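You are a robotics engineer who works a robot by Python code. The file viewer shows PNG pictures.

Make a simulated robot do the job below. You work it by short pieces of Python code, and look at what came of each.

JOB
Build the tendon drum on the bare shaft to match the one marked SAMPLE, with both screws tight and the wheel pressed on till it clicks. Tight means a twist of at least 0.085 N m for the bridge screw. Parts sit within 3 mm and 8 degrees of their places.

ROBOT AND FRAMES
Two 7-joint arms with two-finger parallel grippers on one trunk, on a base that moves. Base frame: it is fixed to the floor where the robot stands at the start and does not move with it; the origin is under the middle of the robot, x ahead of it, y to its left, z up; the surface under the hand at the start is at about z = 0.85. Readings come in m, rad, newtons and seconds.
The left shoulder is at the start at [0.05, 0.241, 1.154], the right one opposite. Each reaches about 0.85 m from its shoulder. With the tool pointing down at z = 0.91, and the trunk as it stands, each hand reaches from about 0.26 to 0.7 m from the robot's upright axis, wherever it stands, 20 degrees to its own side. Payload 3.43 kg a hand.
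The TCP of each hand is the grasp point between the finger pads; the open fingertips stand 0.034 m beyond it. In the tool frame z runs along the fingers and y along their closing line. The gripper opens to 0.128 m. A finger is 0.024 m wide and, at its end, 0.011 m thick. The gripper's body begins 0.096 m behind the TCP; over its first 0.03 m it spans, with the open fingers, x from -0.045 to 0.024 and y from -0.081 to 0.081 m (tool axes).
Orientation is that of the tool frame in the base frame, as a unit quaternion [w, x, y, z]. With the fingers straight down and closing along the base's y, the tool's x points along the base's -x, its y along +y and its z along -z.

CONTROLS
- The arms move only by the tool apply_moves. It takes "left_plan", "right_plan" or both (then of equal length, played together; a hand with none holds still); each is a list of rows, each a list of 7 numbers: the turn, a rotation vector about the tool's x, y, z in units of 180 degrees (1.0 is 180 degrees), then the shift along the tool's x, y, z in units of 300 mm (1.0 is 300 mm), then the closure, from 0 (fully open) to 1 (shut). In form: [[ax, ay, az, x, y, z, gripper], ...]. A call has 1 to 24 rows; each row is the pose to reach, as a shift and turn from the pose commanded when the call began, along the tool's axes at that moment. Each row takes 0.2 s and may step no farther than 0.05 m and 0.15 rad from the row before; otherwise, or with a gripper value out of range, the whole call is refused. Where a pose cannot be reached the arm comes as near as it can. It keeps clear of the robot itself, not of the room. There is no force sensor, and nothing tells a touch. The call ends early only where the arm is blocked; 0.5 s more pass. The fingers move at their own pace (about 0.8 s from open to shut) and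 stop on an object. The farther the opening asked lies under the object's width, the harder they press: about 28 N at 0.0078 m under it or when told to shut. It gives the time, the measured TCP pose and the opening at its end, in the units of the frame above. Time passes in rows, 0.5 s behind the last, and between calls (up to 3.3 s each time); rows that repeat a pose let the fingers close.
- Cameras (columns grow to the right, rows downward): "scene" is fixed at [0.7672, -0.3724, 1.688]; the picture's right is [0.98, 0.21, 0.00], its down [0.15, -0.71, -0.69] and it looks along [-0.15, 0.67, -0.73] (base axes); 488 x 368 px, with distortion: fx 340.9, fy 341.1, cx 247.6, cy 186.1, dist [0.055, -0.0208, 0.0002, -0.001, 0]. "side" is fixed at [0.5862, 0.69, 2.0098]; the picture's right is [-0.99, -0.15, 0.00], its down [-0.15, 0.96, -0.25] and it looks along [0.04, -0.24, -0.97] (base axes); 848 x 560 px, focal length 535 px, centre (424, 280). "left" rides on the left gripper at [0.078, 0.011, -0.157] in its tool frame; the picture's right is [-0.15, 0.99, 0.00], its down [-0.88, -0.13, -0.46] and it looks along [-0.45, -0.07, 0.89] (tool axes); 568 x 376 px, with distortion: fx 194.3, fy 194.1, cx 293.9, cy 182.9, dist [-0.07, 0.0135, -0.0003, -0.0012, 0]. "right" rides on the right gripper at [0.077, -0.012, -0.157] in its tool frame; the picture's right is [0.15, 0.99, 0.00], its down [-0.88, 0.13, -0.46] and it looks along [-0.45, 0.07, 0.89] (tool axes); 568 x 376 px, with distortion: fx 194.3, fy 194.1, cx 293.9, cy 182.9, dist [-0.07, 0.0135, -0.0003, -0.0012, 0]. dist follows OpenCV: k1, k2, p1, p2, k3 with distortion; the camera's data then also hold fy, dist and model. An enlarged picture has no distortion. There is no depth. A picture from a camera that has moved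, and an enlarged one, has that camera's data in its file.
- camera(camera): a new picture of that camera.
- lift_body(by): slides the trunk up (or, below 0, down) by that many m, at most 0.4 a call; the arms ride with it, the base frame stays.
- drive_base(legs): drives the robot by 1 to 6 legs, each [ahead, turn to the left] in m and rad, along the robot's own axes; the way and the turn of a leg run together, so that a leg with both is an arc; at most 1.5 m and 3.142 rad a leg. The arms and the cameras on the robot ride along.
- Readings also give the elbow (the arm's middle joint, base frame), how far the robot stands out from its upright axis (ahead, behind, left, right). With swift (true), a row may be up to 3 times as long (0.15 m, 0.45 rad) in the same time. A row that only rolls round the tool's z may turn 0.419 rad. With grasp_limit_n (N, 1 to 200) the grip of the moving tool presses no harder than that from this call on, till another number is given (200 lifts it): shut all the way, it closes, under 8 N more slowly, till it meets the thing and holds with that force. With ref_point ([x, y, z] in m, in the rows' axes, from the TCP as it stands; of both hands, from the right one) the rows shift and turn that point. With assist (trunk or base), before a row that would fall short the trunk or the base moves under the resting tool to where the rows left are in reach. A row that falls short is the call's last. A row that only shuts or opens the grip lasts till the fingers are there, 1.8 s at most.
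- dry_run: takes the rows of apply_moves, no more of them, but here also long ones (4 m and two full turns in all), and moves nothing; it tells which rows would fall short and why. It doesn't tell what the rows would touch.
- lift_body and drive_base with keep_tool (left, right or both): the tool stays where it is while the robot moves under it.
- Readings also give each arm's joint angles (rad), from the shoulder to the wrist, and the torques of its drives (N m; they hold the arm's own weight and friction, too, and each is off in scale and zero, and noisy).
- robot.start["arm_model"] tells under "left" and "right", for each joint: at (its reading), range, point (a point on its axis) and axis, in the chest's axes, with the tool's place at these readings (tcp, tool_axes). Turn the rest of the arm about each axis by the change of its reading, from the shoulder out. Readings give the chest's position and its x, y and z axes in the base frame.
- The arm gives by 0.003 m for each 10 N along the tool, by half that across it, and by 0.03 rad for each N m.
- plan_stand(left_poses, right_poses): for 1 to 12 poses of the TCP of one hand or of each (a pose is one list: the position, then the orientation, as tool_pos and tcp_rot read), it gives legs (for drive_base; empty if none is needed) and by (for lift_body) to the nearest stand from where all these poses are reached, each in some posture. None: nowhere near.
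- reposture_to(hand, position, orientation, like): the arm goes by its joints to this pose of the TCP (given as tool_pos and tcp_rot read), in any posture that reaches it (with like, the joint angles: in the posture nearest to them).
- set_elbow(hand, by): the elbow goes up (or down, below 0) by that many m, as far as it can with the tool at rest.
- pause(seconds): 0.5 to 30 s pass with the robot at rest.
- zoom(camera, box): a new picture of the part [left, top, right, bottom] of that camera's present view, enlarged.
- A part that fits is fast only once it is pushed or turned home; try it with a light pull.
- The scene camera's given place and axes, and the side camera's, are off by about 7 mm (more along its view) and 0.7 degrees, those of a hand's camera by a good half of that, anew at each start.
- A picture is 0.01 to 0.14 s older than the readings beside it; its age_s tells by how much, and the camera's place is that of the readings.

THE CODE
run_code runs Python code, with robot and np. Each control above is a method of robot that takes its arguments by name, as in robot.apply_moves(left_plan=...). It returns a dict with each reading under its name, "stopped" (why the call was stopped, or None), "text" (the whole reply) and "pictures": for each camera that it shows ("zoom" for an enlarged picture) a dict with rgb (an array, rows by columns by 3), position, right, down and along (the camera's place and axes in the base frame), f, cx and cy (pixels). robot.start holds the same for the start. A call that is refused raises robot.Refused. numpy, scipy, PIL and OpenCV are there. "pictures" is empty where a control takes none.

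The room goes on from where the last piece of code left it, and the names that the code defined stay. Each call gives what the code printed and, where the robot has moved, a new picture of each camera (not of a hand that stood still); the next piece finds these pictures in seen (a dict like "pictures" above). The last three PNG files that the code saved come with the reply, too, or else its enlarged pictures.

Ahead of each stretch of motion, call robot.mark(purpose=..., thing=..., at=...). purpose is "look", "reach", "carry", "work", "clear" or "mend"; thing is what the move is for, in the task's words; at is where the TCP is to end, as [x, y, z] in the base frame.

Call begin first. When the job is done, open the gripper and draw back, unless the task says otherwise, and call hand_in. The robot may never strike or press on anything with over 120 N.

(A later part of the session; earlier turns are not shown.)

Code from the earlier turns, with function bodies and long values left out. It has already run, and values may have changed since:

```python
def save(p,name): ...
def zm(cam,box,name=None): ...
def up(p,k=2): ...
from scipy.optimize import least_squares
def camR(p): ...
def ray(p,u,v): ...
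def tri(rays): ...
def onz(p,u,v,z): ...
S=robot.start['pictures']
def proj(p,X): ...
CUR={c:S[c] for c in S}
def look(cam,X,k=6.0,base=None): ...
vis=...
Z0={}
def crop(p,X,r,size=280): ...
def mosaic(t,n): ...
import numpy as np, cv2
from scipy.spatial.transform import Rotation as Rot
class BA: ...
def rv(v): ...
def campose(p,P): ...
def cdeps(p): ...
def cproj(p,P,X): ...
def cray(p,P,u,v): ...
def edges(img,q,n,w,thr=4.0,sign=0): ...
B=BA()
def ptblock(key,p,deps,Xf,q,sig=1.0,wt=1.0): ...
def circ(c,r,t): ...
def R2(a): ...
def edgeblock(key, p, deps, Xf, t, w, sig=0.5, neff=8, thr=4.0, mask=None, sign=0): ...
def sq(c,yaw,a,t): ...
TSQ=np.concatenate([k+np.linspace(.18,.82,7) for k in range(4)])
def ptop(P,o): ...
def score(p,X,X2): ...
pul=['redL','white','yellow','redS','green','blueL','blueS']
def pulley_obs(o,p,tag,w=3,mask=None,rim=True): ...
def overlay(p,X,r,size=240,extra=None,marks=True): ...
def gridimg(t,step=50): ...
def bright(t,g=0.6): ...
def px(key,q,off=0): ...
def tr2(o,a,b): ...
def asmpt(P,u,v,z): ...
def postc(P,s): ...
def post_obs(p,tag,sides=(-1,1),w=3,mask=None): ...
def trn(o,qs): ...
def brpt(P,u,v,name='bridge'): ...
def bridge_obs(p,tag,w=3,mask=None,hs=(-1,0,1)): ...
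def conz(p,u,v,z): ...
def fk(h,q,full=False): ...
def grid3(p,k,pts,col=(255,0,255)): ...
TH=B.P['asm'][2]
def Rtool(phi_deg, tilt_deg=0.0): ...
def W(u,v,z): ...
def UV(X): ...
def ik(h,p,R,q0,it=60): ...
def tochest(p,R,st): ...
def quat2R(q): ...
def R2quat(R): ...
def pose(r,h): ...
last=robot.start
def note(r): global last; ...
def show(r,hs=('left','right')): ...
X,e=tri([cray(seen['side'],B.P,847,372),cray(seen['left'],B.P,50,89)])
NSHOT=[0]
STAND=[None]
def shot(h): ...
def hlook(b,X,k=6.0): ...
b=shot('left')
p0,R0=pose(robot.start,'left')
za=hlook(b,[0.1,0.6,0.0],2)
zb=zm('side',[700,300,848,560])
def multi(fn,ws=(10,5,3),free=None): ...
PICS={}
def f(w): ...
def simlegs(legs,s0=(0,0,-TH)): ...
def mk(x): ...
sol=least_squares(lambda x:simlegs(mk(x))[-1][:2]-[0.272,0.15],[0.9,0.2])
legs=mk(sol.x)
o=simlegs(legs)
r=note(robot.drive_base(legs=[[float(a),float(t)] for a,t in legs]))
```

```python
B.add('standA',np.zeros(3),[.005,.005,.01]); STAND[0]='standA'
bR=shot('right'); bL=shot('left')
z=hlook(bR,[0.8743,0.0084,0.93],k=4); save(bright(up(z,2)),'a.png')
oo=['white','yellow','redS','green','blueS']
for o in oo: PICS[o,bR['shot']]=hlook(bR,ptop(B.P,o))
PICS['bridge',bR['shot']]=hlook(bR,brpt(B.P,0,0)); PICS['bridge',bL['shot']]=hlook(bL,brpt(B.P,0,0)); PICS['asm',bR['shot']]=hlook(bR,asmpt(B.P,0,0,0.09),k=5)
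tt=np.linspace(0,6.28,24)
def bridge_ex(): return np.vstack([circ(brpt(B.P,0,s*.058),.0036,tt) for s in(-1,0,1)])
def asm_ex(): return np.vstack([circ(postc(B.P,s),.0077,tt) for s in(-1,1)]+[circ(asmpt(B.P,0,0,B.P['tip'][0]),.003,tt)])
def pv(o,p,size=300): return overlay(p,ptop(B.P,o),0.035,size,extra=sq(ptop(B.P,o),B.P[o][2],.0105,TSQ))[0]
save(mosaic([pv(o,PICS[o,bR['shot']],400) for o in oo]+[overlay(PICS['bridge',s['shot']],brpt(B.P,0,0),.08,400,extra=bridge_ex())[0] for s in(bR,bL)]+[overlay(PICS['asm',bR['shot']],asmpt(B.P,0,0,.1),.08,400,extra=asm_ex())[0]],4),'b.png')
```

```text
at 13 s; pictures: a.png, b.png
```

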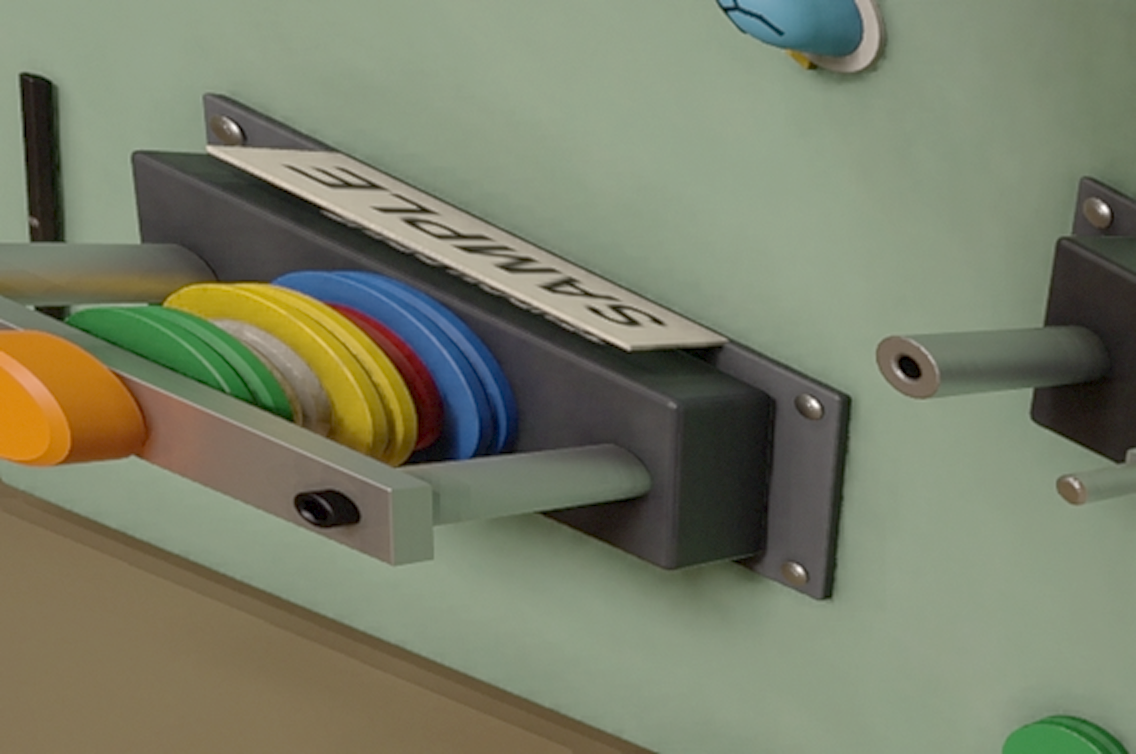

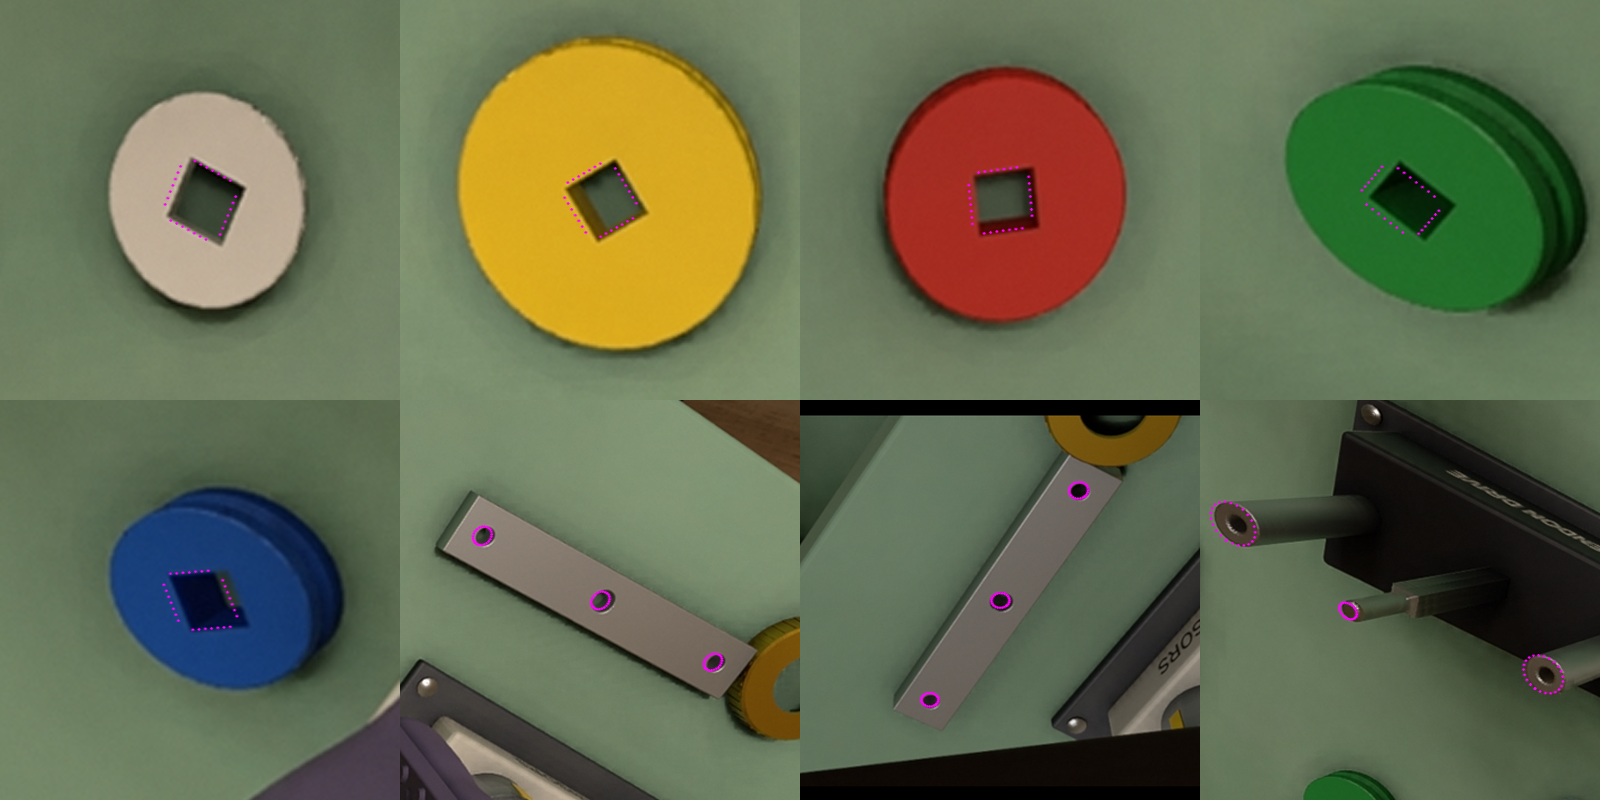

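```python
for h in('left','right'):
    n='shot0'+h; B.add(n,np.zeros(6),[.001]*3+[.0004]*3)
    for k,p in Z0.items():
        if k[1]==h: p['shot']=n; p['tcp']=np.array(robot.start[h+'_tool_pos'])
for o in pul:
    for c in vis[o]: pulley_obs(o,Z0[o,c],c,rim=not(o=='blueL' and c=='left'))
bridge_obs(Z0['bridge','left'],'left')
for k in [k for k in B.blocks if k[0]=='man']: B.blocks.pop(k)
def f(w):
    for o in oo: pulley_obs(o,PICS[o,bR['shot']],bR['shot'],w=w)
    for s in(bR,bL): bridge_obs(PICS['bridge',s['shot']],s['shot'],w=w)
    post_obs(PICS['asm',bR['shot']],bR['shot'],w=w)
multi(f,(5,3,3))
for k in ['zt','asm','post','cam_left','cam_right','standA','shot0left','shot0right','shot1',bR['shot'],bL['shot'],'blueL']: print(k,B.P[k],B.sd[k])
print(B.rms(lambda k:k[-1] in(bR['shot'],bL['shot'])))
robot.mark(purpose='reach',thing='large blue pulley',at=W(0.668,0.625,1.08).tolist())
h=np.radians(20.7)
r=note(robot.drive_base(legs=[[0.008,-(h-0.05)],[0.034,-0.05]])); show(r)
print(UV([*r['robot x, y, heading'][:2],0]),np.degrees(r['robot x, y, heading'][2]-TH), UV(r['chest position']))
```

```text
zt [0.849] [0.0029]
asm [0.7183 0.2218 0.2156] [0.0011 0.0011 0.0027]
post [0.1038 0.058  0.0077] [0.0008 0.0002 0.0001]
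cam_left [ 0.     -0.0016  0.0055  0.0034  0.001   0.0082] [0.0013 0.0016 0.0023 0.0008 0.0013 0.0021]
cam_right [ 0.0001  0.0083  0.0002  0.002   0.0032 -0.0065] [0.0013 0.0014 0.0023 0.0014 0.0015 0.0022]
standA [-0.0004 -0.0002 -0.0002] [0.0012 0.0014 0.0013]
shot0left [-0.0001 -0.0003  0.0003 -0.      0.0001  0.0001] [0.001  0.0009 0.0007 0.0004 0.0004 0.0003]
shot0right [ 0.0009  0.0004  0.0001 -0.      0.0002  0.0001] [0.0008 0.0009 0.0009 0.0004 0.0004 0.0003]
shot1 [-0.0001 -0.     -0.0005  0.0001 -0.0002 -0.0001] [0.0009 0.001  0.0008 0.0004 0.0004 0.0003]
shot2 [-0.0004 -0.0006  0.      0.0001 -0.0001  0.    ] [0.0008 0.0008 0.0009 0.0004 0.0004 0.0003]
shot3 [ 0.0003  0.0003 -0.0001 -0.0001  0.0001 -0.0001] [0.0009 0.001  0.0009 0.0004 0.0004 0.0004]
blueL [0.6812 0.8346 0.8872 0.0287] [0.0014 0.0016 0.0229 0.0001]
{('sq', 'white', 'shot2'): (0.17, 28), ('rim', 'white', 'shot2'): (0.48, 30), ('sq', 'yellow', 'shot2'): (0.3, 28), ('rim', 'yellow', 'shot2'): (0.31, 30), ('sq', 'redS', 'shot2'): (0.25, 28), ('rim', 'redS', 'shot2'): (0.38, 30), ('sq', 'green', 'shot2'): (0.17, 28), ('rim', 'green', 'shot2'): (0.57, 29), ('sq', 'blueS', 'shot2'): (0.21, 28), ('rim', 'blueS', 'shot2'): (0.38, 30), ('bh', -1, 'shot2'): (0.26, 20), ('bh', 0, 'shot2'): (0.4, 20), ('bh', 1, 'shot2'): (0.36, 20), ('bh', -1, 'shot3'): (0.44, 20), ('bh', 0, 'shot3'): (0.48, 20), ('bh', 1, 'shot3'): (0.44, 20), ('post', -1, 'shot2'): (1.0, 31), ('post', 1, 'shot2'): (1.28, 32)}
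t 16.1 stopped stopped in leg 1: the robot was blocked (the scanner: something stands in the base's way); the commanded pose is now the measured one
left uvz [0.4894 0.7104 1.0798] phi 125.11 zaxis [ 0.  0. -1.] gap 0.128 
   q [1.997, 1.34, -1.569, 1.602, 1.689, -1.986, -0.935] tau [8.17, -3.48, 5.61, -0.07, 0.01, -0.12, -0.06]
right uvz [0.6393 0.3024 1.1916] phi 195.07 zaxis [ 0.  0. -1.] gap 0.128 
   q [2.068, -0.065, -1.365, 1.004, -1.215, 1.962, -1.948] tau [13.83, 3.59, 4.53, -1.89, 0.03, -0.05, 0.15]
[0.2248 0.1415 0.    ] 14.939622058302566 [0.2278 0.1417 1.156 ]
at 16 s; pictures: scene, right, left, side
```

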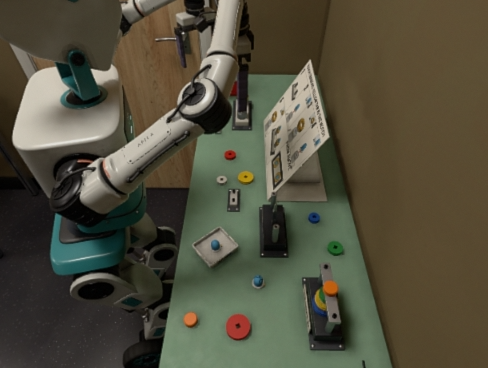

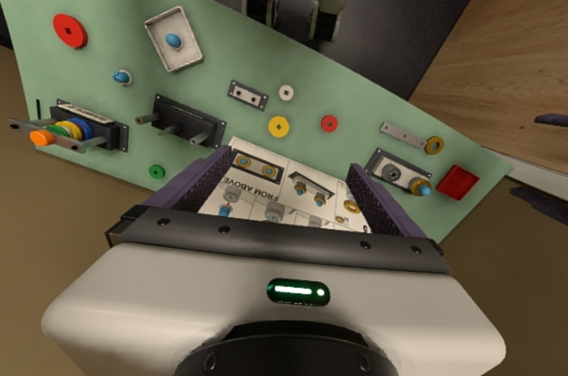

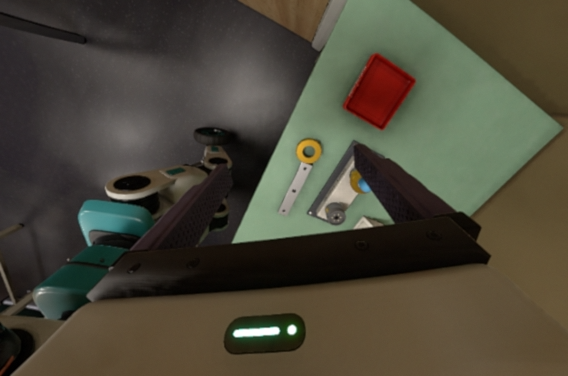

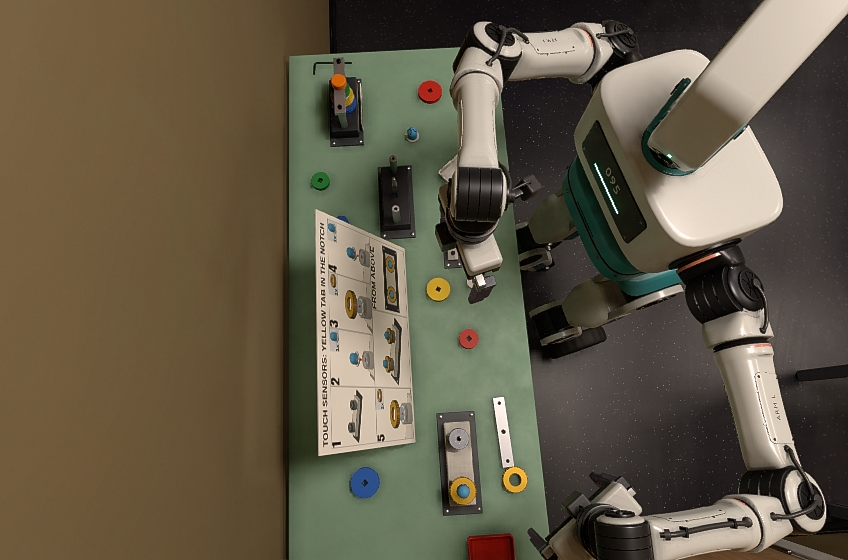

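```python
STAND[0]=None
B.prior['standA']=(np.zeros(3),np.array([1e-4,1e-4,1e-4]))
bR=shot('right'); bL=shot('left')
# nominal mounts from averaged readings
MOUNT={'left':[], 'right':[]}
def mount_add(b): MOUNT[b['cam']].append((b['Rt'].T@(b['position']-b['tcp']), b['Rt'].T@camR(b).T))
for h in MOUNT:
    p0,R0=pose(robot.start,h); mount_add(dict(S[h],tcp=p0,Rt=R0))
for p in [bR,bL,PICS['redS','shot1'],PICS['redS','shot2'],PICS['bridge','shot3']]: mount_add(p)
for h in MOUNT:
    for t,R in MOUNT[h]: print(h,t,R[:,2],R[:,0])
def nominal(h):
    s=1 if h=='left' else -1
    t=np.mean([m[0] for m in MOUNT[h]],0); R=Rot.from_matrix([m[1] for m in MOUNT[h]]).mean().as_matrix(); return t,R
def toolpic(p):
    t,R=nominal(p['cam']); q={k:p[k] for k in('rgb','f','cx','cy','cam')}
    for k in('fy','dist'):
        if k in p: q[k]=p[k]
    q.update(position=t,right=R[:,0],down=R[:,1],along=R[:,2]); return q
tiles=[];FP={}
for b in(bL,bR):
    tb=toolpic(b)
    for s in(-1,1):
        X=np.array([0,s*0.064,0.028]); u,v=cproj(tb,B.P,X)[0]
        z=robot.zoom(camera=b['cam'],box=[int(u-47),int(v-31),int(u+48),int(v+32)])['pictures']['zoom']; z['cam']=b['cam']; z=toolpic(z); FP[b['cam'],s]=z
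        ex=np.array([[x,s*0.064,0.034] for x in np.linspace(-.012,.012,13)]+[[x,s*0.064,zz] for x in(-.012,.012) for zz in np.linspace(0,0.034,12)])
        z2=dict(z,rgb=bright(z['rgb'],0.5)); tiles.append(overlay(z2,X,0.025,600,extra=ex)[0])
save(mosaic(tiles,2),'a.png')
```

```text
left [ 0.0774  0.012  -0.1578] [-0.4501 -0.068   0.8903] [-0.149   0.9889  0.0002]
left [ 0.0766  0.0126 -0.1562] [-0.4511 -0.0681  0.8899] [-0.1456  0.9893  0.002 ]
left [ 0.0787  0.0118 -0.1576] [-0.4524 -0.0652  0.8894] [-0.1473  0.9891 -0.0025]
left [ 0.0766  0.0134 -0.1583] [-0.4513 -0.0681  0.8898] [-0.1469  0.9891  0.0012]
right [ 0.0781 -0.0116 -0.1559] [-0.4497  0.0663  0.8907] [0.1471 0.9891 0.0007]
right [ 0.0775 -0.0112 -0.1564] [-0.4503  0.0664  0.8904] [ 0.1454  0.9894 -0.0003]
right [ 0.077  -0.0128 -0.1563] [-0.4501  0.0681  0.8904] [ 0.1482  0.989  -0.0008]
at 16 s; pictures: a.png
```

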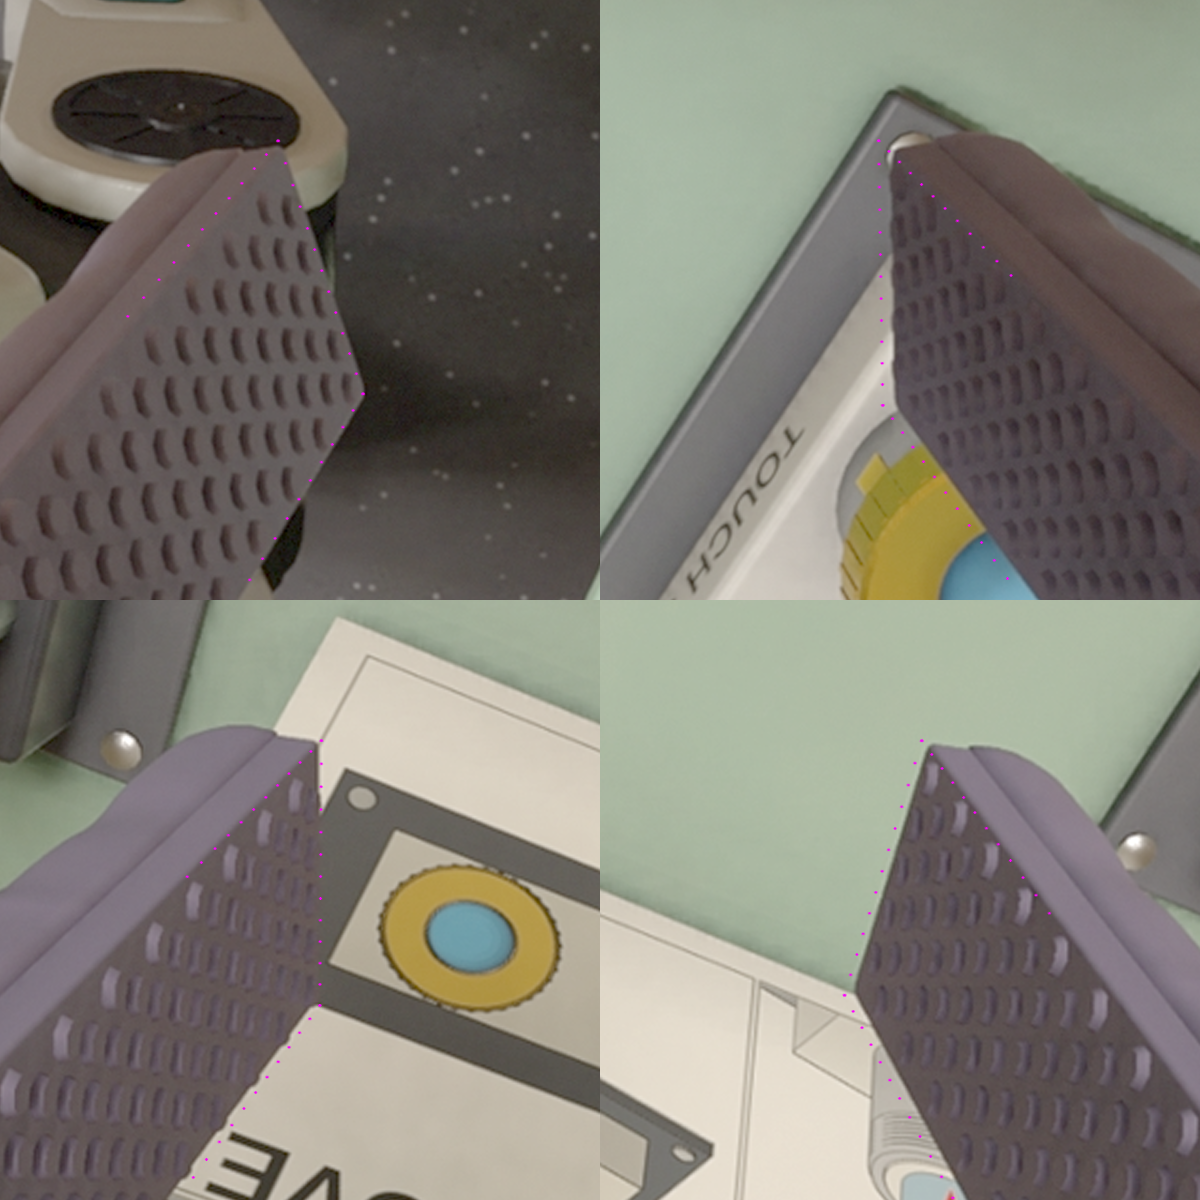

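```python
def nominal(h):
    s=1 if h=='left' else -1
    Rs=[m[1] for m in MOUNT[h]]; o='right' if h=='left' else 'left'
    R=Rot.from_matrix(Rs).mean().as_matrix(); return np.array([0.0775,s*0.0117,-0.157]),R
for k in FP: FP[k]=toolpic(FP[k])
B.add('fing',[0.034,0.0118,0.064],[.0004,.0004,.0004])
def finger_obs(z,s,tag,w=5):
    g=lambda P:P['fing']
    edgeblock(('ftip',s,tag),z,['fing'],lambda P,t:np.c_[t*g(P)[1],np.full(len(t),s*g(P)[2]),np.full(len(t),g(P)[0])],np.linspace(-.8,.8,12),w,sig=1.0,neff=4)
    edgeblock(('fside',s,tag),z,['fing'],lambda P,t:np.c_[np.full(len(t),-g(P)[1]),np.full(len(t),s*g(P)[2]),g(P)[0]-t*0.03],np.linspace(.1,.9,12),w,sig=1.0,neff=4)
def f(w):
    for (h,s),z in FP.items(): finger_obs(z,s,h,w)
multi(f,(7,3))
for k in ['zt','asm','fing','cam_left','cam_right','green']: print(k,B.P[k],B.sd[k])
print(B.rms(lambda k:k[0] in('ftip','fside')))
from scipy.interpolate import PchipInterpolator
from scipy.spatial.transform import Slerp
CMD={}; GRIP={'left':0.0,'right':0.0}
def sync(h=None):
    for k in([h] if h else['left','right']): CMD[k]=pose(last,k)
sync()
def g_of(gap): return float(np.clip(1-gap/0.128,0,1))
def plan(h,wps,n=None,step=0.04,astep=0.125,ease=True,gap=None,gspan=(0,0.7),hold=0):
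    # smooth path through waypoints (pos,R); returns list of (pos,R,grip)
    p0,R0=CMD[h]; Ps=np.array([p0]+[w[0] for w in wps]); Rs=[R0]+[w[1] for w in wps]
    d=[max(np.linalg.norm(Ps[i+1]-Ps[i])/step,Rot.from_matrix(Rs[i].T@Rs[i+1]).magnitude()/astep,1e-3) for i in range(len(wps))]
    s=np.r_[0,np.cumsum(d)]; rvs=np.array([Rot.from_matrix(R0.T@R).as_rotvec() for R in Rs])
    fp=PchipInterpolator(s,Ps); fr=PchipInterpolator(s,rvs)
    N=n or int(np.ceil(s[-1]*(1.2 if ease else 1)))+(1 if ease else 0)
    while True:
        t=np.arange(1,N+1)/N
        if ease:
            a=min(0.5,2.5/N); tt=np.linspace(0,1,400); v=np.minimum(1,np.minimum(tt,1-tt)/a+0.15); c=np.r_[0,np.cumsum(v[1:]+v[:-1])]; t=np.interp(t,tt,c/c[-1])
        P_=fp(t*s[-1]); R_=[R0@rv(x) for x in fr(t*s[-1])]
        pp=np.vstack([p0,P_]); RR=[R0]+R_
        if np.linalg.norm(np.diff(pp,axis=0),axis=1).max()<0.049 and max(Rot.from_matrix(RR[i].T@RR[i+1]).magnitude() for i in range(N))<0.148: break
        N+=1
    g0=GRIP[h]; g1=g0 if gap is None else g_of(gap)
    fr_=np.clip((np.arange(1,N+1)/N-gspan[0])/(gspan[1]-gspan[0]),0,1)
    out=[(P_[i],R_[i],g0+(g1-g0)*fr_[i]) for i in range(N)]
    return out+[out[-1]]*hold
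def rows(h,pl):
    p0,R0=CMD[h]
    return [[*(Rot.from_matrix(R0.T@R).as_rotvec()/np.pi).tolist(),*((R0.T@(p-p0))/0.3).tolist(),float(g)] for p,R,g in pl]
def dry(**pls):
    r=robot.dry_run(**{h+'_plan':rows(h,pl) for h,pl in pls.items()}); print(len(list(pls.values())[0]),'rows:',r['text'])
def go(limit=None,quiet=False,**pls):
    N=max(len(p) for p in pls.values())
    pls={h:p+[p[-1]]*(N-len(p)) for h,p in pls.items()}
    for i in range(0,N,24):
        kw={h+'_plan':rows(h,p[i:i+24]) for h,p in pls.items()}
        if limit: kw['grasp_limit_n']=limit
        r=note(robot.apply_moves(**kw))
        for h,p in pls.items(): CMD[h]=p[i:i+24][-1][:2]; GRIP[h]=p[i:i+24][-1][2]
        if r['stopped']: print('STOPPED',r['text']); break
    if not quiet:
        show(r,list(pls))
        for h in pls: print('   err',UV(pose(r,h)[0]-CMD[h][0]),Rot.from_matrix(CMD[h][1].T@pose(r,h)[1]).as_rotvec())
    return r
TH=float(B.P['asm'][2])
def above(o,dz): return np.array([B.P[o][0],B.P[o][1],B.P['zt'][0]+0.034+dz])
pl=plan('right',[(W(0.74,0.07,1.12),Rtool(186)),(W(0.87,0.005,1.03),Rtool(180)),(above('green',0.05),Rtool(180))],gap=0.064)
dry(right=pl); dry(right=pl+[(above('green',0.002),Rtool(180),0.5)])
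print(np.array([UV(p[0]) for p in pl]).round(3))
```

```text
zt [0.8485] [0.0012]
asm [0.7187 0.2218 0.2156] [0.0005 0.0004 0.0014]
fing [0.034  0.0117 0.0643] [0.0004 0.0003 0.0003]
cam_left [ 0.0003 -0.0021  0.0053  0.0036  0.0011  0.0081] [0.0012 0.0011 0.0009 0.0002 0.0004 0.0009]
cam_right [ 0.0001  0.0086  0.      0.0015  0.0031 -0.0056] [0.0012 0.0009 0.0009 0.0002 0.0005 0.0009]
green [ 0.9013  0.1993 -0.1547  0.0207] [0.0007 0.0005 0.0212 0.0001]
{('ftip', -1, 'left'): (0.35, 11), ('fside', -1, 'left'): (0.13, 12), ('ftip', 1, 'left'): (0.46, 12), ('fside', 1, 'left'): (0.07, 12), ('ftip', -1, 'right'): (0.37, 3), ('fside', -1, 'right'): (0.52, 12), ('ftip', 1, 'right'): (0.51, 12), ('fside', 1, 'right'): (0.1, 12)}
18 rows: every row is in reach
19 rows: every row is in reach
[[ 0.641  0.288  1.19 ]
 [ 0.646  0.259  1.186]
 [ 0.655  0.222  1.18 ]
 [ 0.665  0.188  1.171]
 [ 0.678  0.156  1.162]
 [ 0.692  0.128  1.152]
 [ 0.708  0.103  1.141]
 [ 0.726  0.082  1.129]
 [ 0.746  0.066  1.116]
 [ 0.77   0.05   1.102]
 [ 0.798  0.034  1.086]
 [ 0.826  0.021  1.068]
 [ 0.853  0.01   1.047]
 [ 0.874  0.004  1.025]
 [ 0.892  0.001  0.999]
 [ 0.908 -0.     0.969]
 [ 0.919  0.001  0.944]
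 [ 0.923  0.002  0.933]]
at 16 s; pictures: scene, side
```

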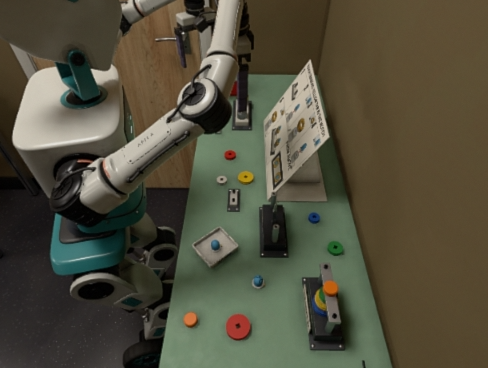

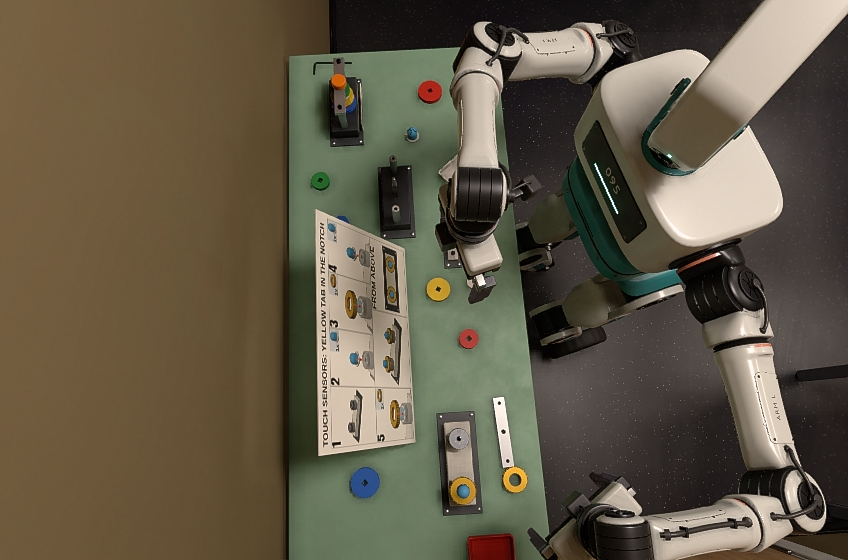

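```python
pl=plan('right',[(W(0.74,0.07,1.12),Rtool(186)),(W(0.87,0.005,1.03),Rtool(180)),(above('green',0.04),Rtool(180))],gap=0.062)
robot.mark(purpose='reach',thing='green pulley',at=above('green',0.002).tolist())
r=go(right=pl)
b=shot('right'); mount_add(b); p=hlook(b,ptop(B.P,'green'),k=4); PICS['green',b['shot']]=p
save(pv('green',p,600),'a.png')
```

```text
t 20.1 stopped None
right uvz [0.9233 0.0015 0.9213] phi 180.28 zaxis [ 0.0038 -0.0024 -1.    ] gap 0.0618 
   q [1.649, 0.45, -1.794, 0.675, -1.382, 1.508, -2.67] tau [18.45, 0.13, 3.6, -1.55, -0.06, -0.09, 0.13]
   err [ 0.0002 -0.0003 -0.0012] [ 0.0024 -0.0038 -0.0048]
at 20 s; pictures: scene, right, side, a.png
```

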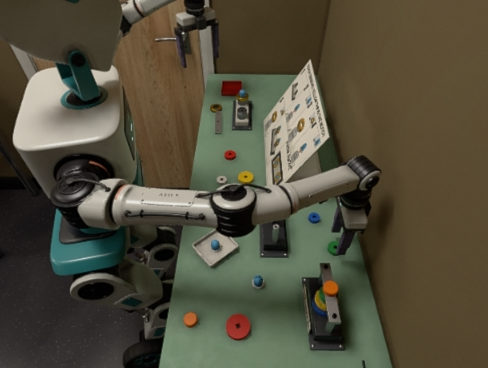

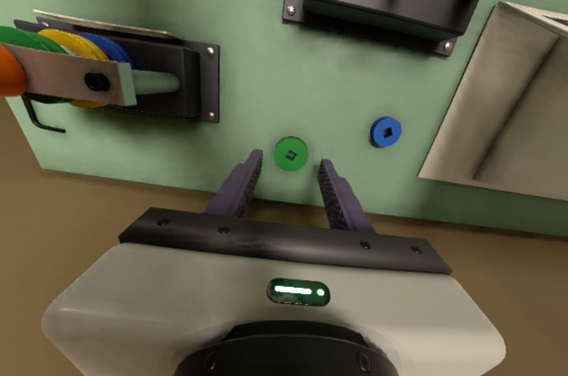

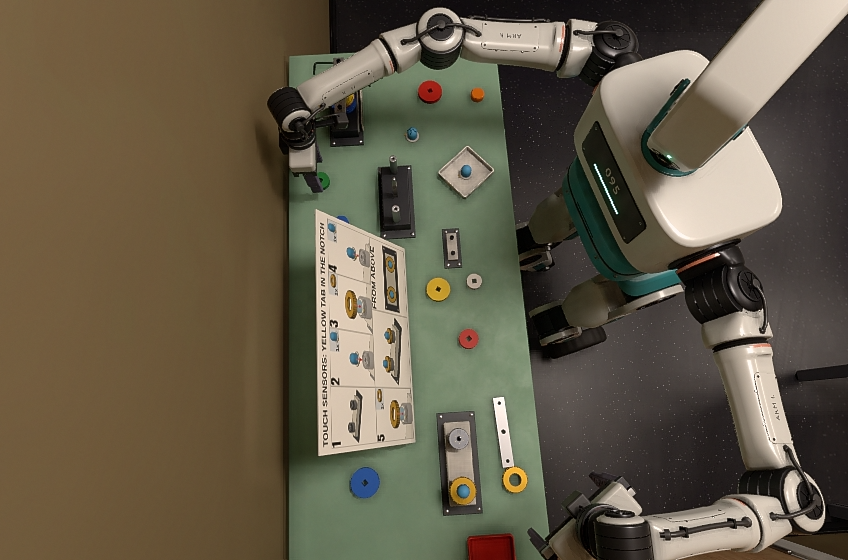

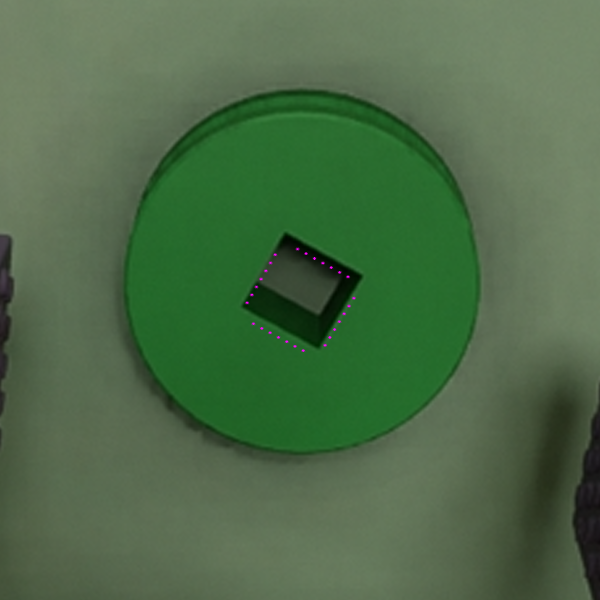

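```python
PICS['green',b['shot']]=hlook(b,ptop(B.P,'green')); PICS['blueS',b['shot']]=hlook(b,ptop(B.P,'blueS'))
def pbot(P,o): return np.array([P[o][0],P[o][1],P['zt'][0]])
def pulley_bottom(o,p,tag,w):
    oc,_=campose(p,B.P); a=np.arctan2(B.P[o][1]-oc[1],B.P[o][0]-oc[0])
    ks=[k for k in range(4) if np.cos(B.P[o][2]+k*np.pi/2-a)>0.3]
    c=ptop(B.P,o); poly=cproj(p,B.P,sq(c,B.P[o][2],B.P['hole'][0]-0.0015,np.arange(4.))).astype(np.float32)
    m=lambda q:np.array([cv2.pointPolygonTest(poly,(float(x),float(y)),False)>0 for x,y in q])
    edgeblock(('sqb',o,tag),p,[o,'zt','hole'],lambda P,t:sq(pbot(P,o),P[o][2],P['hole'][0],t),np.concatenate([k+np.linspace(.1,.9,9) for k in ks]),w,mask=m,neff=4)
def f(w):
    for o in('green','blueS'): pulley_obs(o,PICS[o,b['shot']],b['shot'],w=w)
multi(f,(8,4,3))
pulley_bottom('green',PICS['green',b['shot']],b['shot'],4); B.solve(3)
for k in ['zt','ph','hole','asm','cam_right','green',b['shot']]: print(k,B.P[k],B.sd[k])
print(B.rms(lambda k:k[-1]==b['shot']),np.degrees(B.P['green'][2]-TH))
save(mosaic([pv(o,PICS[o,b['shot']],600) for o in('green','blueS')],2),'a.png')
def truetool(b):
    # tool pose implied by the (corrected) camera place of that shot
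    t,Rn=nominal(b['cam']); R=camR(b).T; U,_,Vt=np.linalg.svd(R); R=U@Vt; o=np.array(b['position'])
    c=B.P[b['shot']]; dR=rv(c[:3]); o=b['tcp']+dR@(o-b['tcp'])+c[3:]; R=dR@R
    Rt=R@Rn.T; return o-Rt@t,Rt
pt,Rt=truetool(b); print('cam-implied',UV(pt-CMD['right'][0]),Rot.from_matrix(CMD['right'][1].T@Rt).as_rotvec())
```

```text
zt [0.8484] [0.001]
ph [0.0116] [0.0002]
hole [0.0105] [0.]
asm [0.7185 0.2217 0.2153] [0.0004 0.0003 0.0013]
cam_right [ 0.0009  0.0088  0.0004  0.0015  0.0034 -0.0057] [0.0011 0.0008 0.0008 0.0002 0.0004 0.0009]
green [ 0.901   0.1992 -0.1533  0.0207] [0.0005 0.0003 0.0115 0.0001]
shot6 [ 0.0003  0.0001 -0.0001  0.0003 -0.0001  0.0009] [0.001  0.001  0.0008 0.0003 0.0003 0.0003]
{('sq', 'green', 'shot6'): (0.36, 28), ('rim', 'green', 'shot6'): (1.23, 30), ('sq', 'blueS', 'shot6'): (0.35, 28), ('rim', 'blueS', 'shot6'): (0.79, 30), ('sqb', 'green', 'shot6'): (0.21, 12)} -21.135236691518585
cam-implied [ 0.0005  0.0007 -0.0021] [ 0.0031 -0.003  -0.0027]
at 20 s; pictures: a.png
```

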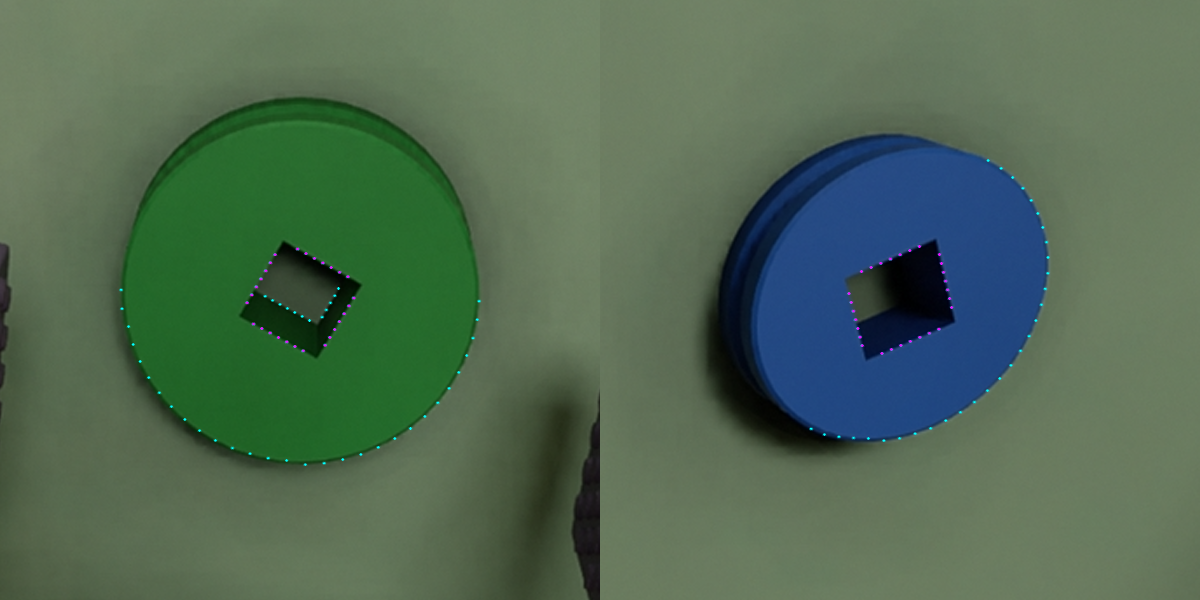

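```python
B.add('ch',[0.0007],0.0004)
def pulley_obs(o,p,tag,w=3,mask=None,rim=True):
    edgeblock(('sq',o,tag),p,[o,'zt','ph','hole'],lambda P,t:sq(ptop(P,o),P[o][2],P['hole'][0],t),TSQ,w,mask=mask)
    if rim:
        oc,_=campose(p,B.P); a=np.arctan2(B.P[o][1]-oc[1],B.P[o][0]-oc[0])
        edgeblock(('rim',o,tag),p,[o,'zt','ph','ch'],lambda P,t:circ(ptop(P,o)-[0,0,P['ch'][0]],P[o][3],t),a+np.linspace(-1.5,1.5,30),w,mask=mask,sig=0.7)
def refit_pulleys():
    for o in pul:
        for c in vis[o]: pulley_obs(o,Z0[o,c],c,rim=not(o=='blueL' and c=='left'),w=2.5)
    for (o,s),p in PICS.items():
        if o in pul: pulley_obs(o,p,s,w=2.5)
refit_pulleys(); B.solve(4)
for k in ['zt','ph','ch','hole','green']: print(k,B.P[k],B.sd[k])
tgt=above('green',0.0035)-np.r_[R2(TH)[:2,:2]@[0.0003,0.0002],0]
robot.mark(purpose='reach',thing='green pulley',at=tgt.tolist())
pl=plan('right',[(tgt,Rtool(180))],n=4)
r=go(right=pl)
r=go(right=[(tgt,Rtool(180),1.0)],limit=15)
b=shot('right'); mount_add(b); p=hlook(b,ptop(B.P,'green'),k=4)
save(pv('green',p,600),'a.png')
```

```text
zt [0.8483] [0.001]
ph [0.0117] [0.0002]
ch [0.0005] [0.0001]
hole [0.0105] [0.]
green [ 0.9011  0.1992 -0.1533  0.0209] [0.0005 0.0003 0.0115 0.0001]
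t 21.3 stopped None
right uvz [0.9232 0.0009 0.8844] phi 180.28 zaxis [ 0.0038 -0.0024 -1.    ] gap 0.0618 
   q [1.587, 0.456, -1.796, 0.681, -1.395, 1.443, -2.669] tau [18.21, 1.05, 3.5, -1.28, -0.06, -0.14, 0.15]
   err [ 0.0007 -0.0007 -0.0014] [ 0.0024 -0.0038 -0.0048]
t 22.9 stopped None
right uvz [0.9232 0.0007 0.8844] phi 180.28 zaxis [ 0.0038 -0.0024 -1.    ] gap 0.0409 
   q [1.587, 0.457, -1.796, 0.682, -1.395, 1.442, -2.667] tau [17.86, 0.86, 3.96, -1.07, 0.03, -0.06, 0.12]
   err [ 0.0007 -0.0009 -0.0014] [ 0.0024 -0.0038 -0.0048]
at 23 s; pictures: scene, right, side, a.png
```

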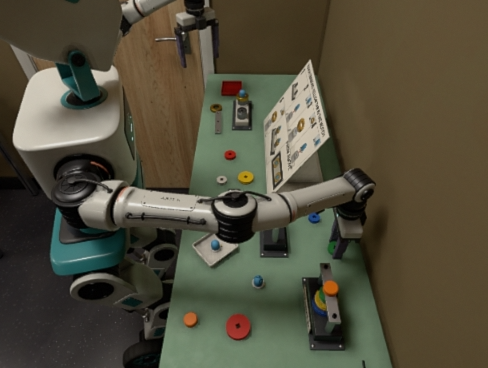

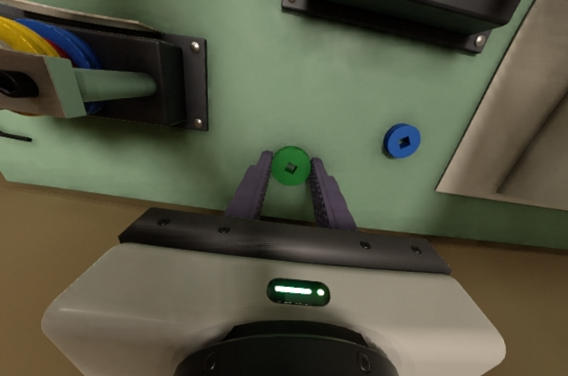

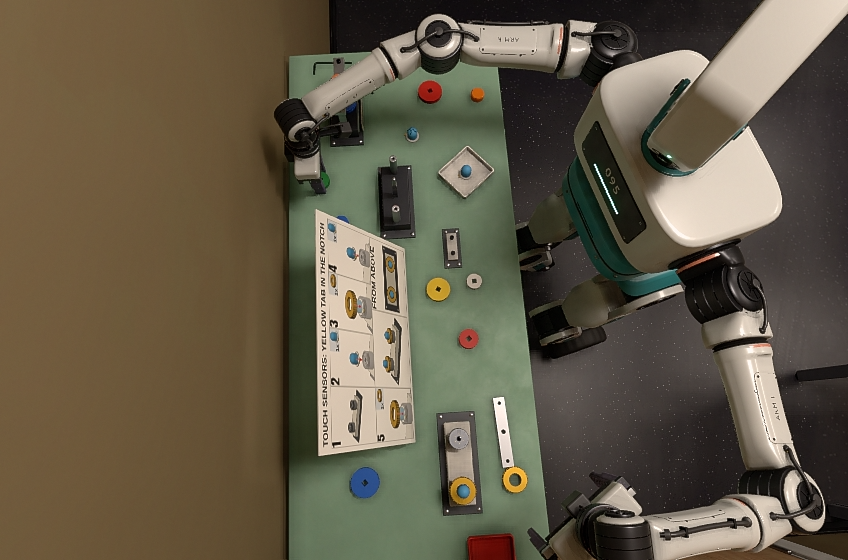

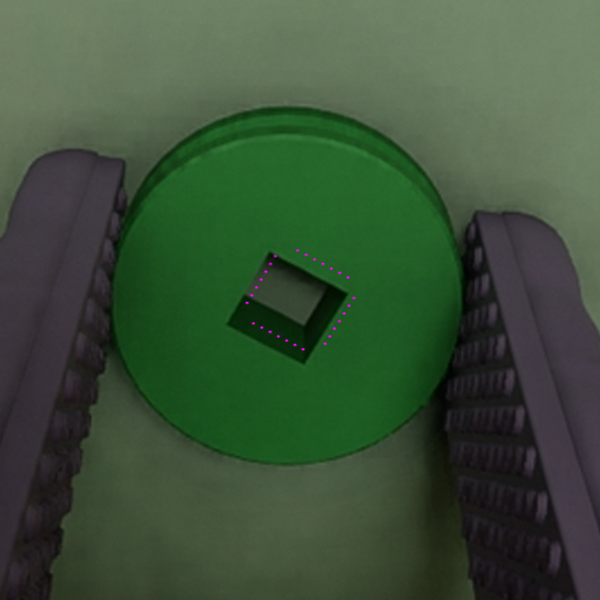

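```python
FL=np.diag([1.,-1,-1])
def handpic(h,Xf,k=6.0):
    # zoom given in the flipped tool frame (z up)
    t,R=nominal(h); base=dict(CUR[h]); base.pop('shot',None); base.pop('stand',None)
    def conv(p):
        q={kk:p[kk] for kk in('rgb','f','cx','cy') }
        for kk in('fy','dist'):
            if kk in p: q[kk]=p[kk]
        q.update(cam=h,position=FL@t,right=FL@R[:,0],down=FL@R[:,1],along=FL@R[:,2]); return q
    u,v=cproj(conv(base),B.P,np.array(Xf,float))[0]; w=568/k/2; hh=376/k/2
    return conv(robot.zoom(camera=h,box=[int(round(u-w)),int(round(v-hh)),int(round(u+w)),int(round(v+hh))])['pictures']['zoom'])
HELD={}
def inhand(h,o,yaw0=None,z0=-0.0245,zs=0.001):
    n='held_'+o; rad=B.P[o][3]; p=handpic(h,[0,0,z0],k=6 if rad<0.022 else 4.6)
    if n in B.P: c0=B.P[n].copy()
    else:
        best=None
        for dx in np.arange(-.004,.0041,.0005):
            for dy in(-.001,-.0005,0,.0005,.001):
                t=np.linspace(1.7,4.6,30); s=score(p,circ([dx,dy,z0],rad,t),circ([dx,dy,z0],rad,t+1e-3))
                if best is None or s>best[0]: best=(s,dx,dy)
        c0=np.array([best[1],best[2],z0,yaw0])
    B.add(n,[c0[0],c0[1],z0,c0[3]],[.01,.01,zs,1]); B.P[n][:]=c0
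    for w in(9,5,3,2.5):
        edgeblock(('hs',o),p,[n,'hole'],lambda P,t:sq(P[n][:3],P[n][3],P['hole'][0],t),TSQ,w)
        edgeblock(('hr',o),p,[n],lambda P,t:circ(P[n][:3]-[0,0,P['ch'][0]],rad,t),np.pi+np.linspace(-1.1,1.1,30),w,sig=0.7)
        B.solve(3,free=[n],only=[('hs',o),('hr',o)])
    print(n,B.P[n][:3]*1000,np.degrees(B.P[n][3]).round(2),B.sd[n],B.rms(lambda k:k in[('hs',o),('hr',o)]))
    B.blocks.pop(('hs',o));B.blocks.pop(('hr',o)); HELD[h]=B.P[n].copy(); B.prior[n]=(B.P[n].copy(),B.prior[n][1])
    return overlay(p,B.P[n][:3],0.036,500)[0]
def phi_world(R): return np.arctan2(R[1,0],R[0,0])
t1=inhand('right','green',yaw0=B.P['green'][2]-phi_world(CMD['right'][1]))
robot.mark(purpose='carry',thing='green pulley',at=W(0.72,0.03,1.07).tolist())
pl=plan('right',[(CMD['right'][0]+[-0.003,0,0.04],Rtool(180)),(W(0.86,0.005,1.035),Rtool(186)),(W(0.72,0.03,1.07),Rtool(205))])
dry(right=pl)
r=go(right=pl)
t2=inhand('right','green'); save(np.hstack([t1,t2]),'a.png')
```

```text
held_green [ -0.2391   0.1197 -23.2361] 158.93 [0.0002 0.     0.0005 0.0147] {('hs', 'green'): (0.47, 28), ('hr', 'green'): (1.19, 30)}
11 rows: every row is in reach
t 25.6 stopped None
right uvz [0.7207 0.0291 1.0684] phi 204.99 zaxis [ 0.  0. -1.] gap 0.0409 
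   q [2.026, 0.841, -1.689, 1.744, -1.234, 1.737, -2.402] tau [11.94, -1.75, 5.91, -2.27, 0.12, 0.0, 0.07]
   err [ 0.0007 -0.0009 -0.0016] [0.     0.     0.0002]
held_green [ -0.221    0.1504 -23.204 ] 158.89 [0.0002 0.     0.0004 0.0146] {('hs', 'green'): (0.32, 28), ('hr', 'green'): (0.15, 30)}
at 26 s; pictures: scene, right, side, a.png
```

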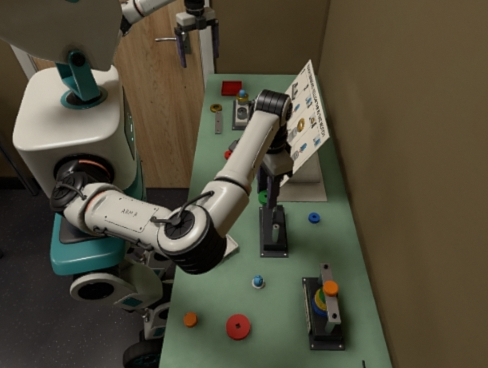

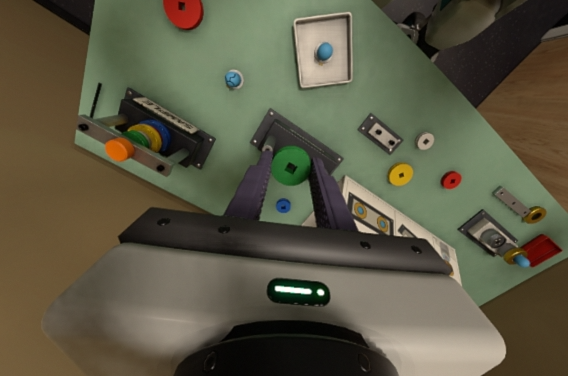

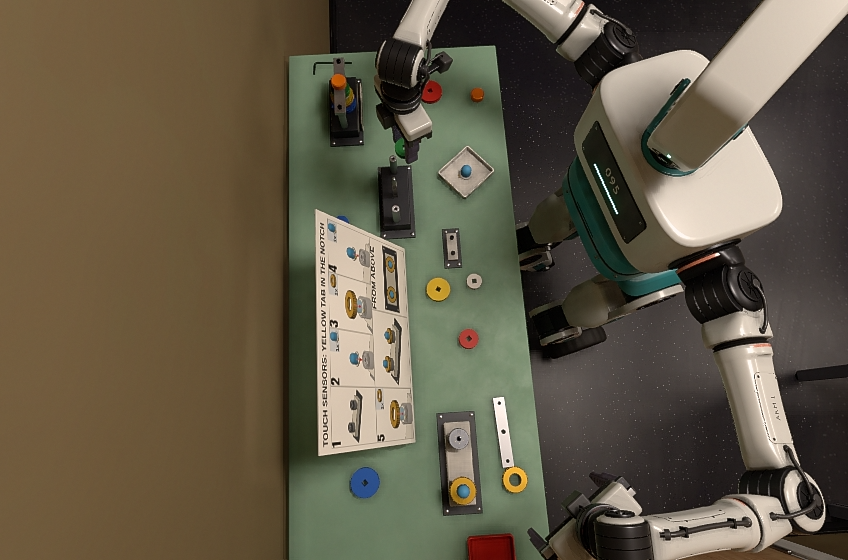

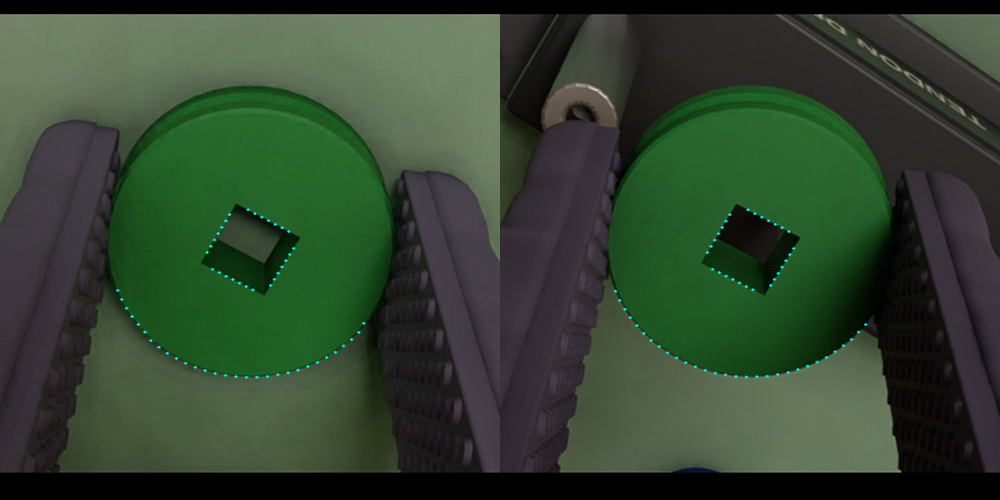

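```python
def addshot(h,objs=(),posts=(),bridge=(),ws=(8,4,3),view=True):
    b=shot(h); mount_add(b); s=b['shot']
    for o in objs: PICS[o,s]=hlook(b,ptop(B.P,o))
    for k in posts: PICS['post%d'%k,s]=hlook(b,postc(B.P,k))
    for k in bridge: PICS['bh%d'%k,s]=hlook(b,brpt(B.P,0,k*.058))
    for i,w in enumerate(ws):
        for o in objs: pulley_obs(o,PICS[o,s],s,w=w)
        for k in posts: post_obs(PICS['post%d'%k,s],s,sides=(k,),w=w)
        for k in bridge: bridge_obs(PICS['bh%d'%k,s],s,hs=(k,),w=w)
        B.solve(3,free=[s] if i==0 else None)
    print(s,B.P[s],B.rms(lambda k:k[-1]==s))
    pt,Rt=truetool(b); print('cam-implied minus CMD',UV(pt-CMD[h][0]),Rot.from_matrix(CMD[h][1].T@Rt).as_rotvec(),' reading',UV(b['tcp']-CMD[h][0]))
    t=[pv(o,PICS[o,s],400) for o in objs]+[overlay(PICS['post%d'%k,s],postc(B.P,k),.015,400,extra=asm_ex())[0] for k in posts]+[overlay(PICS['bh%d'%k,s],brpt(B.P,0,k*.058),.015,400,extra=bridge_ex())[0] for k in bridge]
    if view and t: save(mosaic(t,min(4,len(t))),'a.png')
    return b
b=addshot('right',['white','yellow','redS','blueS','redL'])
for k in ['zt','asm','cam_right']: print(k,B.P[k],B.sd[k])
psi=np.radians(14.94); st=np.array([0.2278,0.1417])
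def rel(x,y,z,ps): return W(*(st+R2(ps)[:2,:2]@[x,y]),z)
for ps in np.radians([14.94,0,-16]): print(UV(rel(0.37,0.57,1.05,ps)))
sync('left')
pl=plan('left',[(rel(0.37,0.57,1.05,psi),Rtool(116+14.94))],gap=0.078); dry(left=pl)
print(ik('left',*tochest(above('blueL',0.003),Rtool(100),(*st,-16,1.156)),last['left_joint angles'],200))
```

```text
shot8 [-0.0009 -0.0004  0.0001 -0.0004 -0.0001  0.0001] {('sq', 'white', 'shot8'): (0.19, 28), ('rim', 'white', 'shot8'): (0.41, 30), ('sq', 'yellow', 'shot8'): (0.34, 28), ('rim', 'yellow', 'shot8'): (0.32, 30), ('sq', 'redS', 'shot8'): (0.23, 28), ('rim', 'redS', 'shot8'): (0.13, 30), ('sq', 'blueS', 'shot8'): (0.24, 28), ('rim', 'blueS', 'shot8'): (0.4, 30), ('sq', 'redL', 'shot8'): (0.3, 28), ('rim', 'redL', 'shot8'): (0.45, 12)}
cam-implied minus CMD [ 0.0009 -0.0008 -0.001 ] [ 0.0006 -0.0004 -0.0009]  reading [ 0.0007 -0.0009 -0.0016]
zt [0.8482] [0.0009]
asm [0.7187 0.2217 0.2155] [0.0004 0.0002 0.0013]
cam_right [ 0.0014  0.0082 -0.0001  0.0016  0.0035 -0.0057] [0.0008 0.0007 0.0007 0.0002 0.0004 0.0009]
[0.4383 0.7878 1.05  ]
[0.5978 0.7117 1.05  ]
[0.7406 0.5876 1.05  ]
4 rows: every row is in reach
(array([ 1.5782,  1.1459, -1.7752,  0.6495,  1.7307, -1.4541, -1.6231]), np.float64(0.00011161297357130969))
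at 26 s; pictures: scene, side, a.png
```

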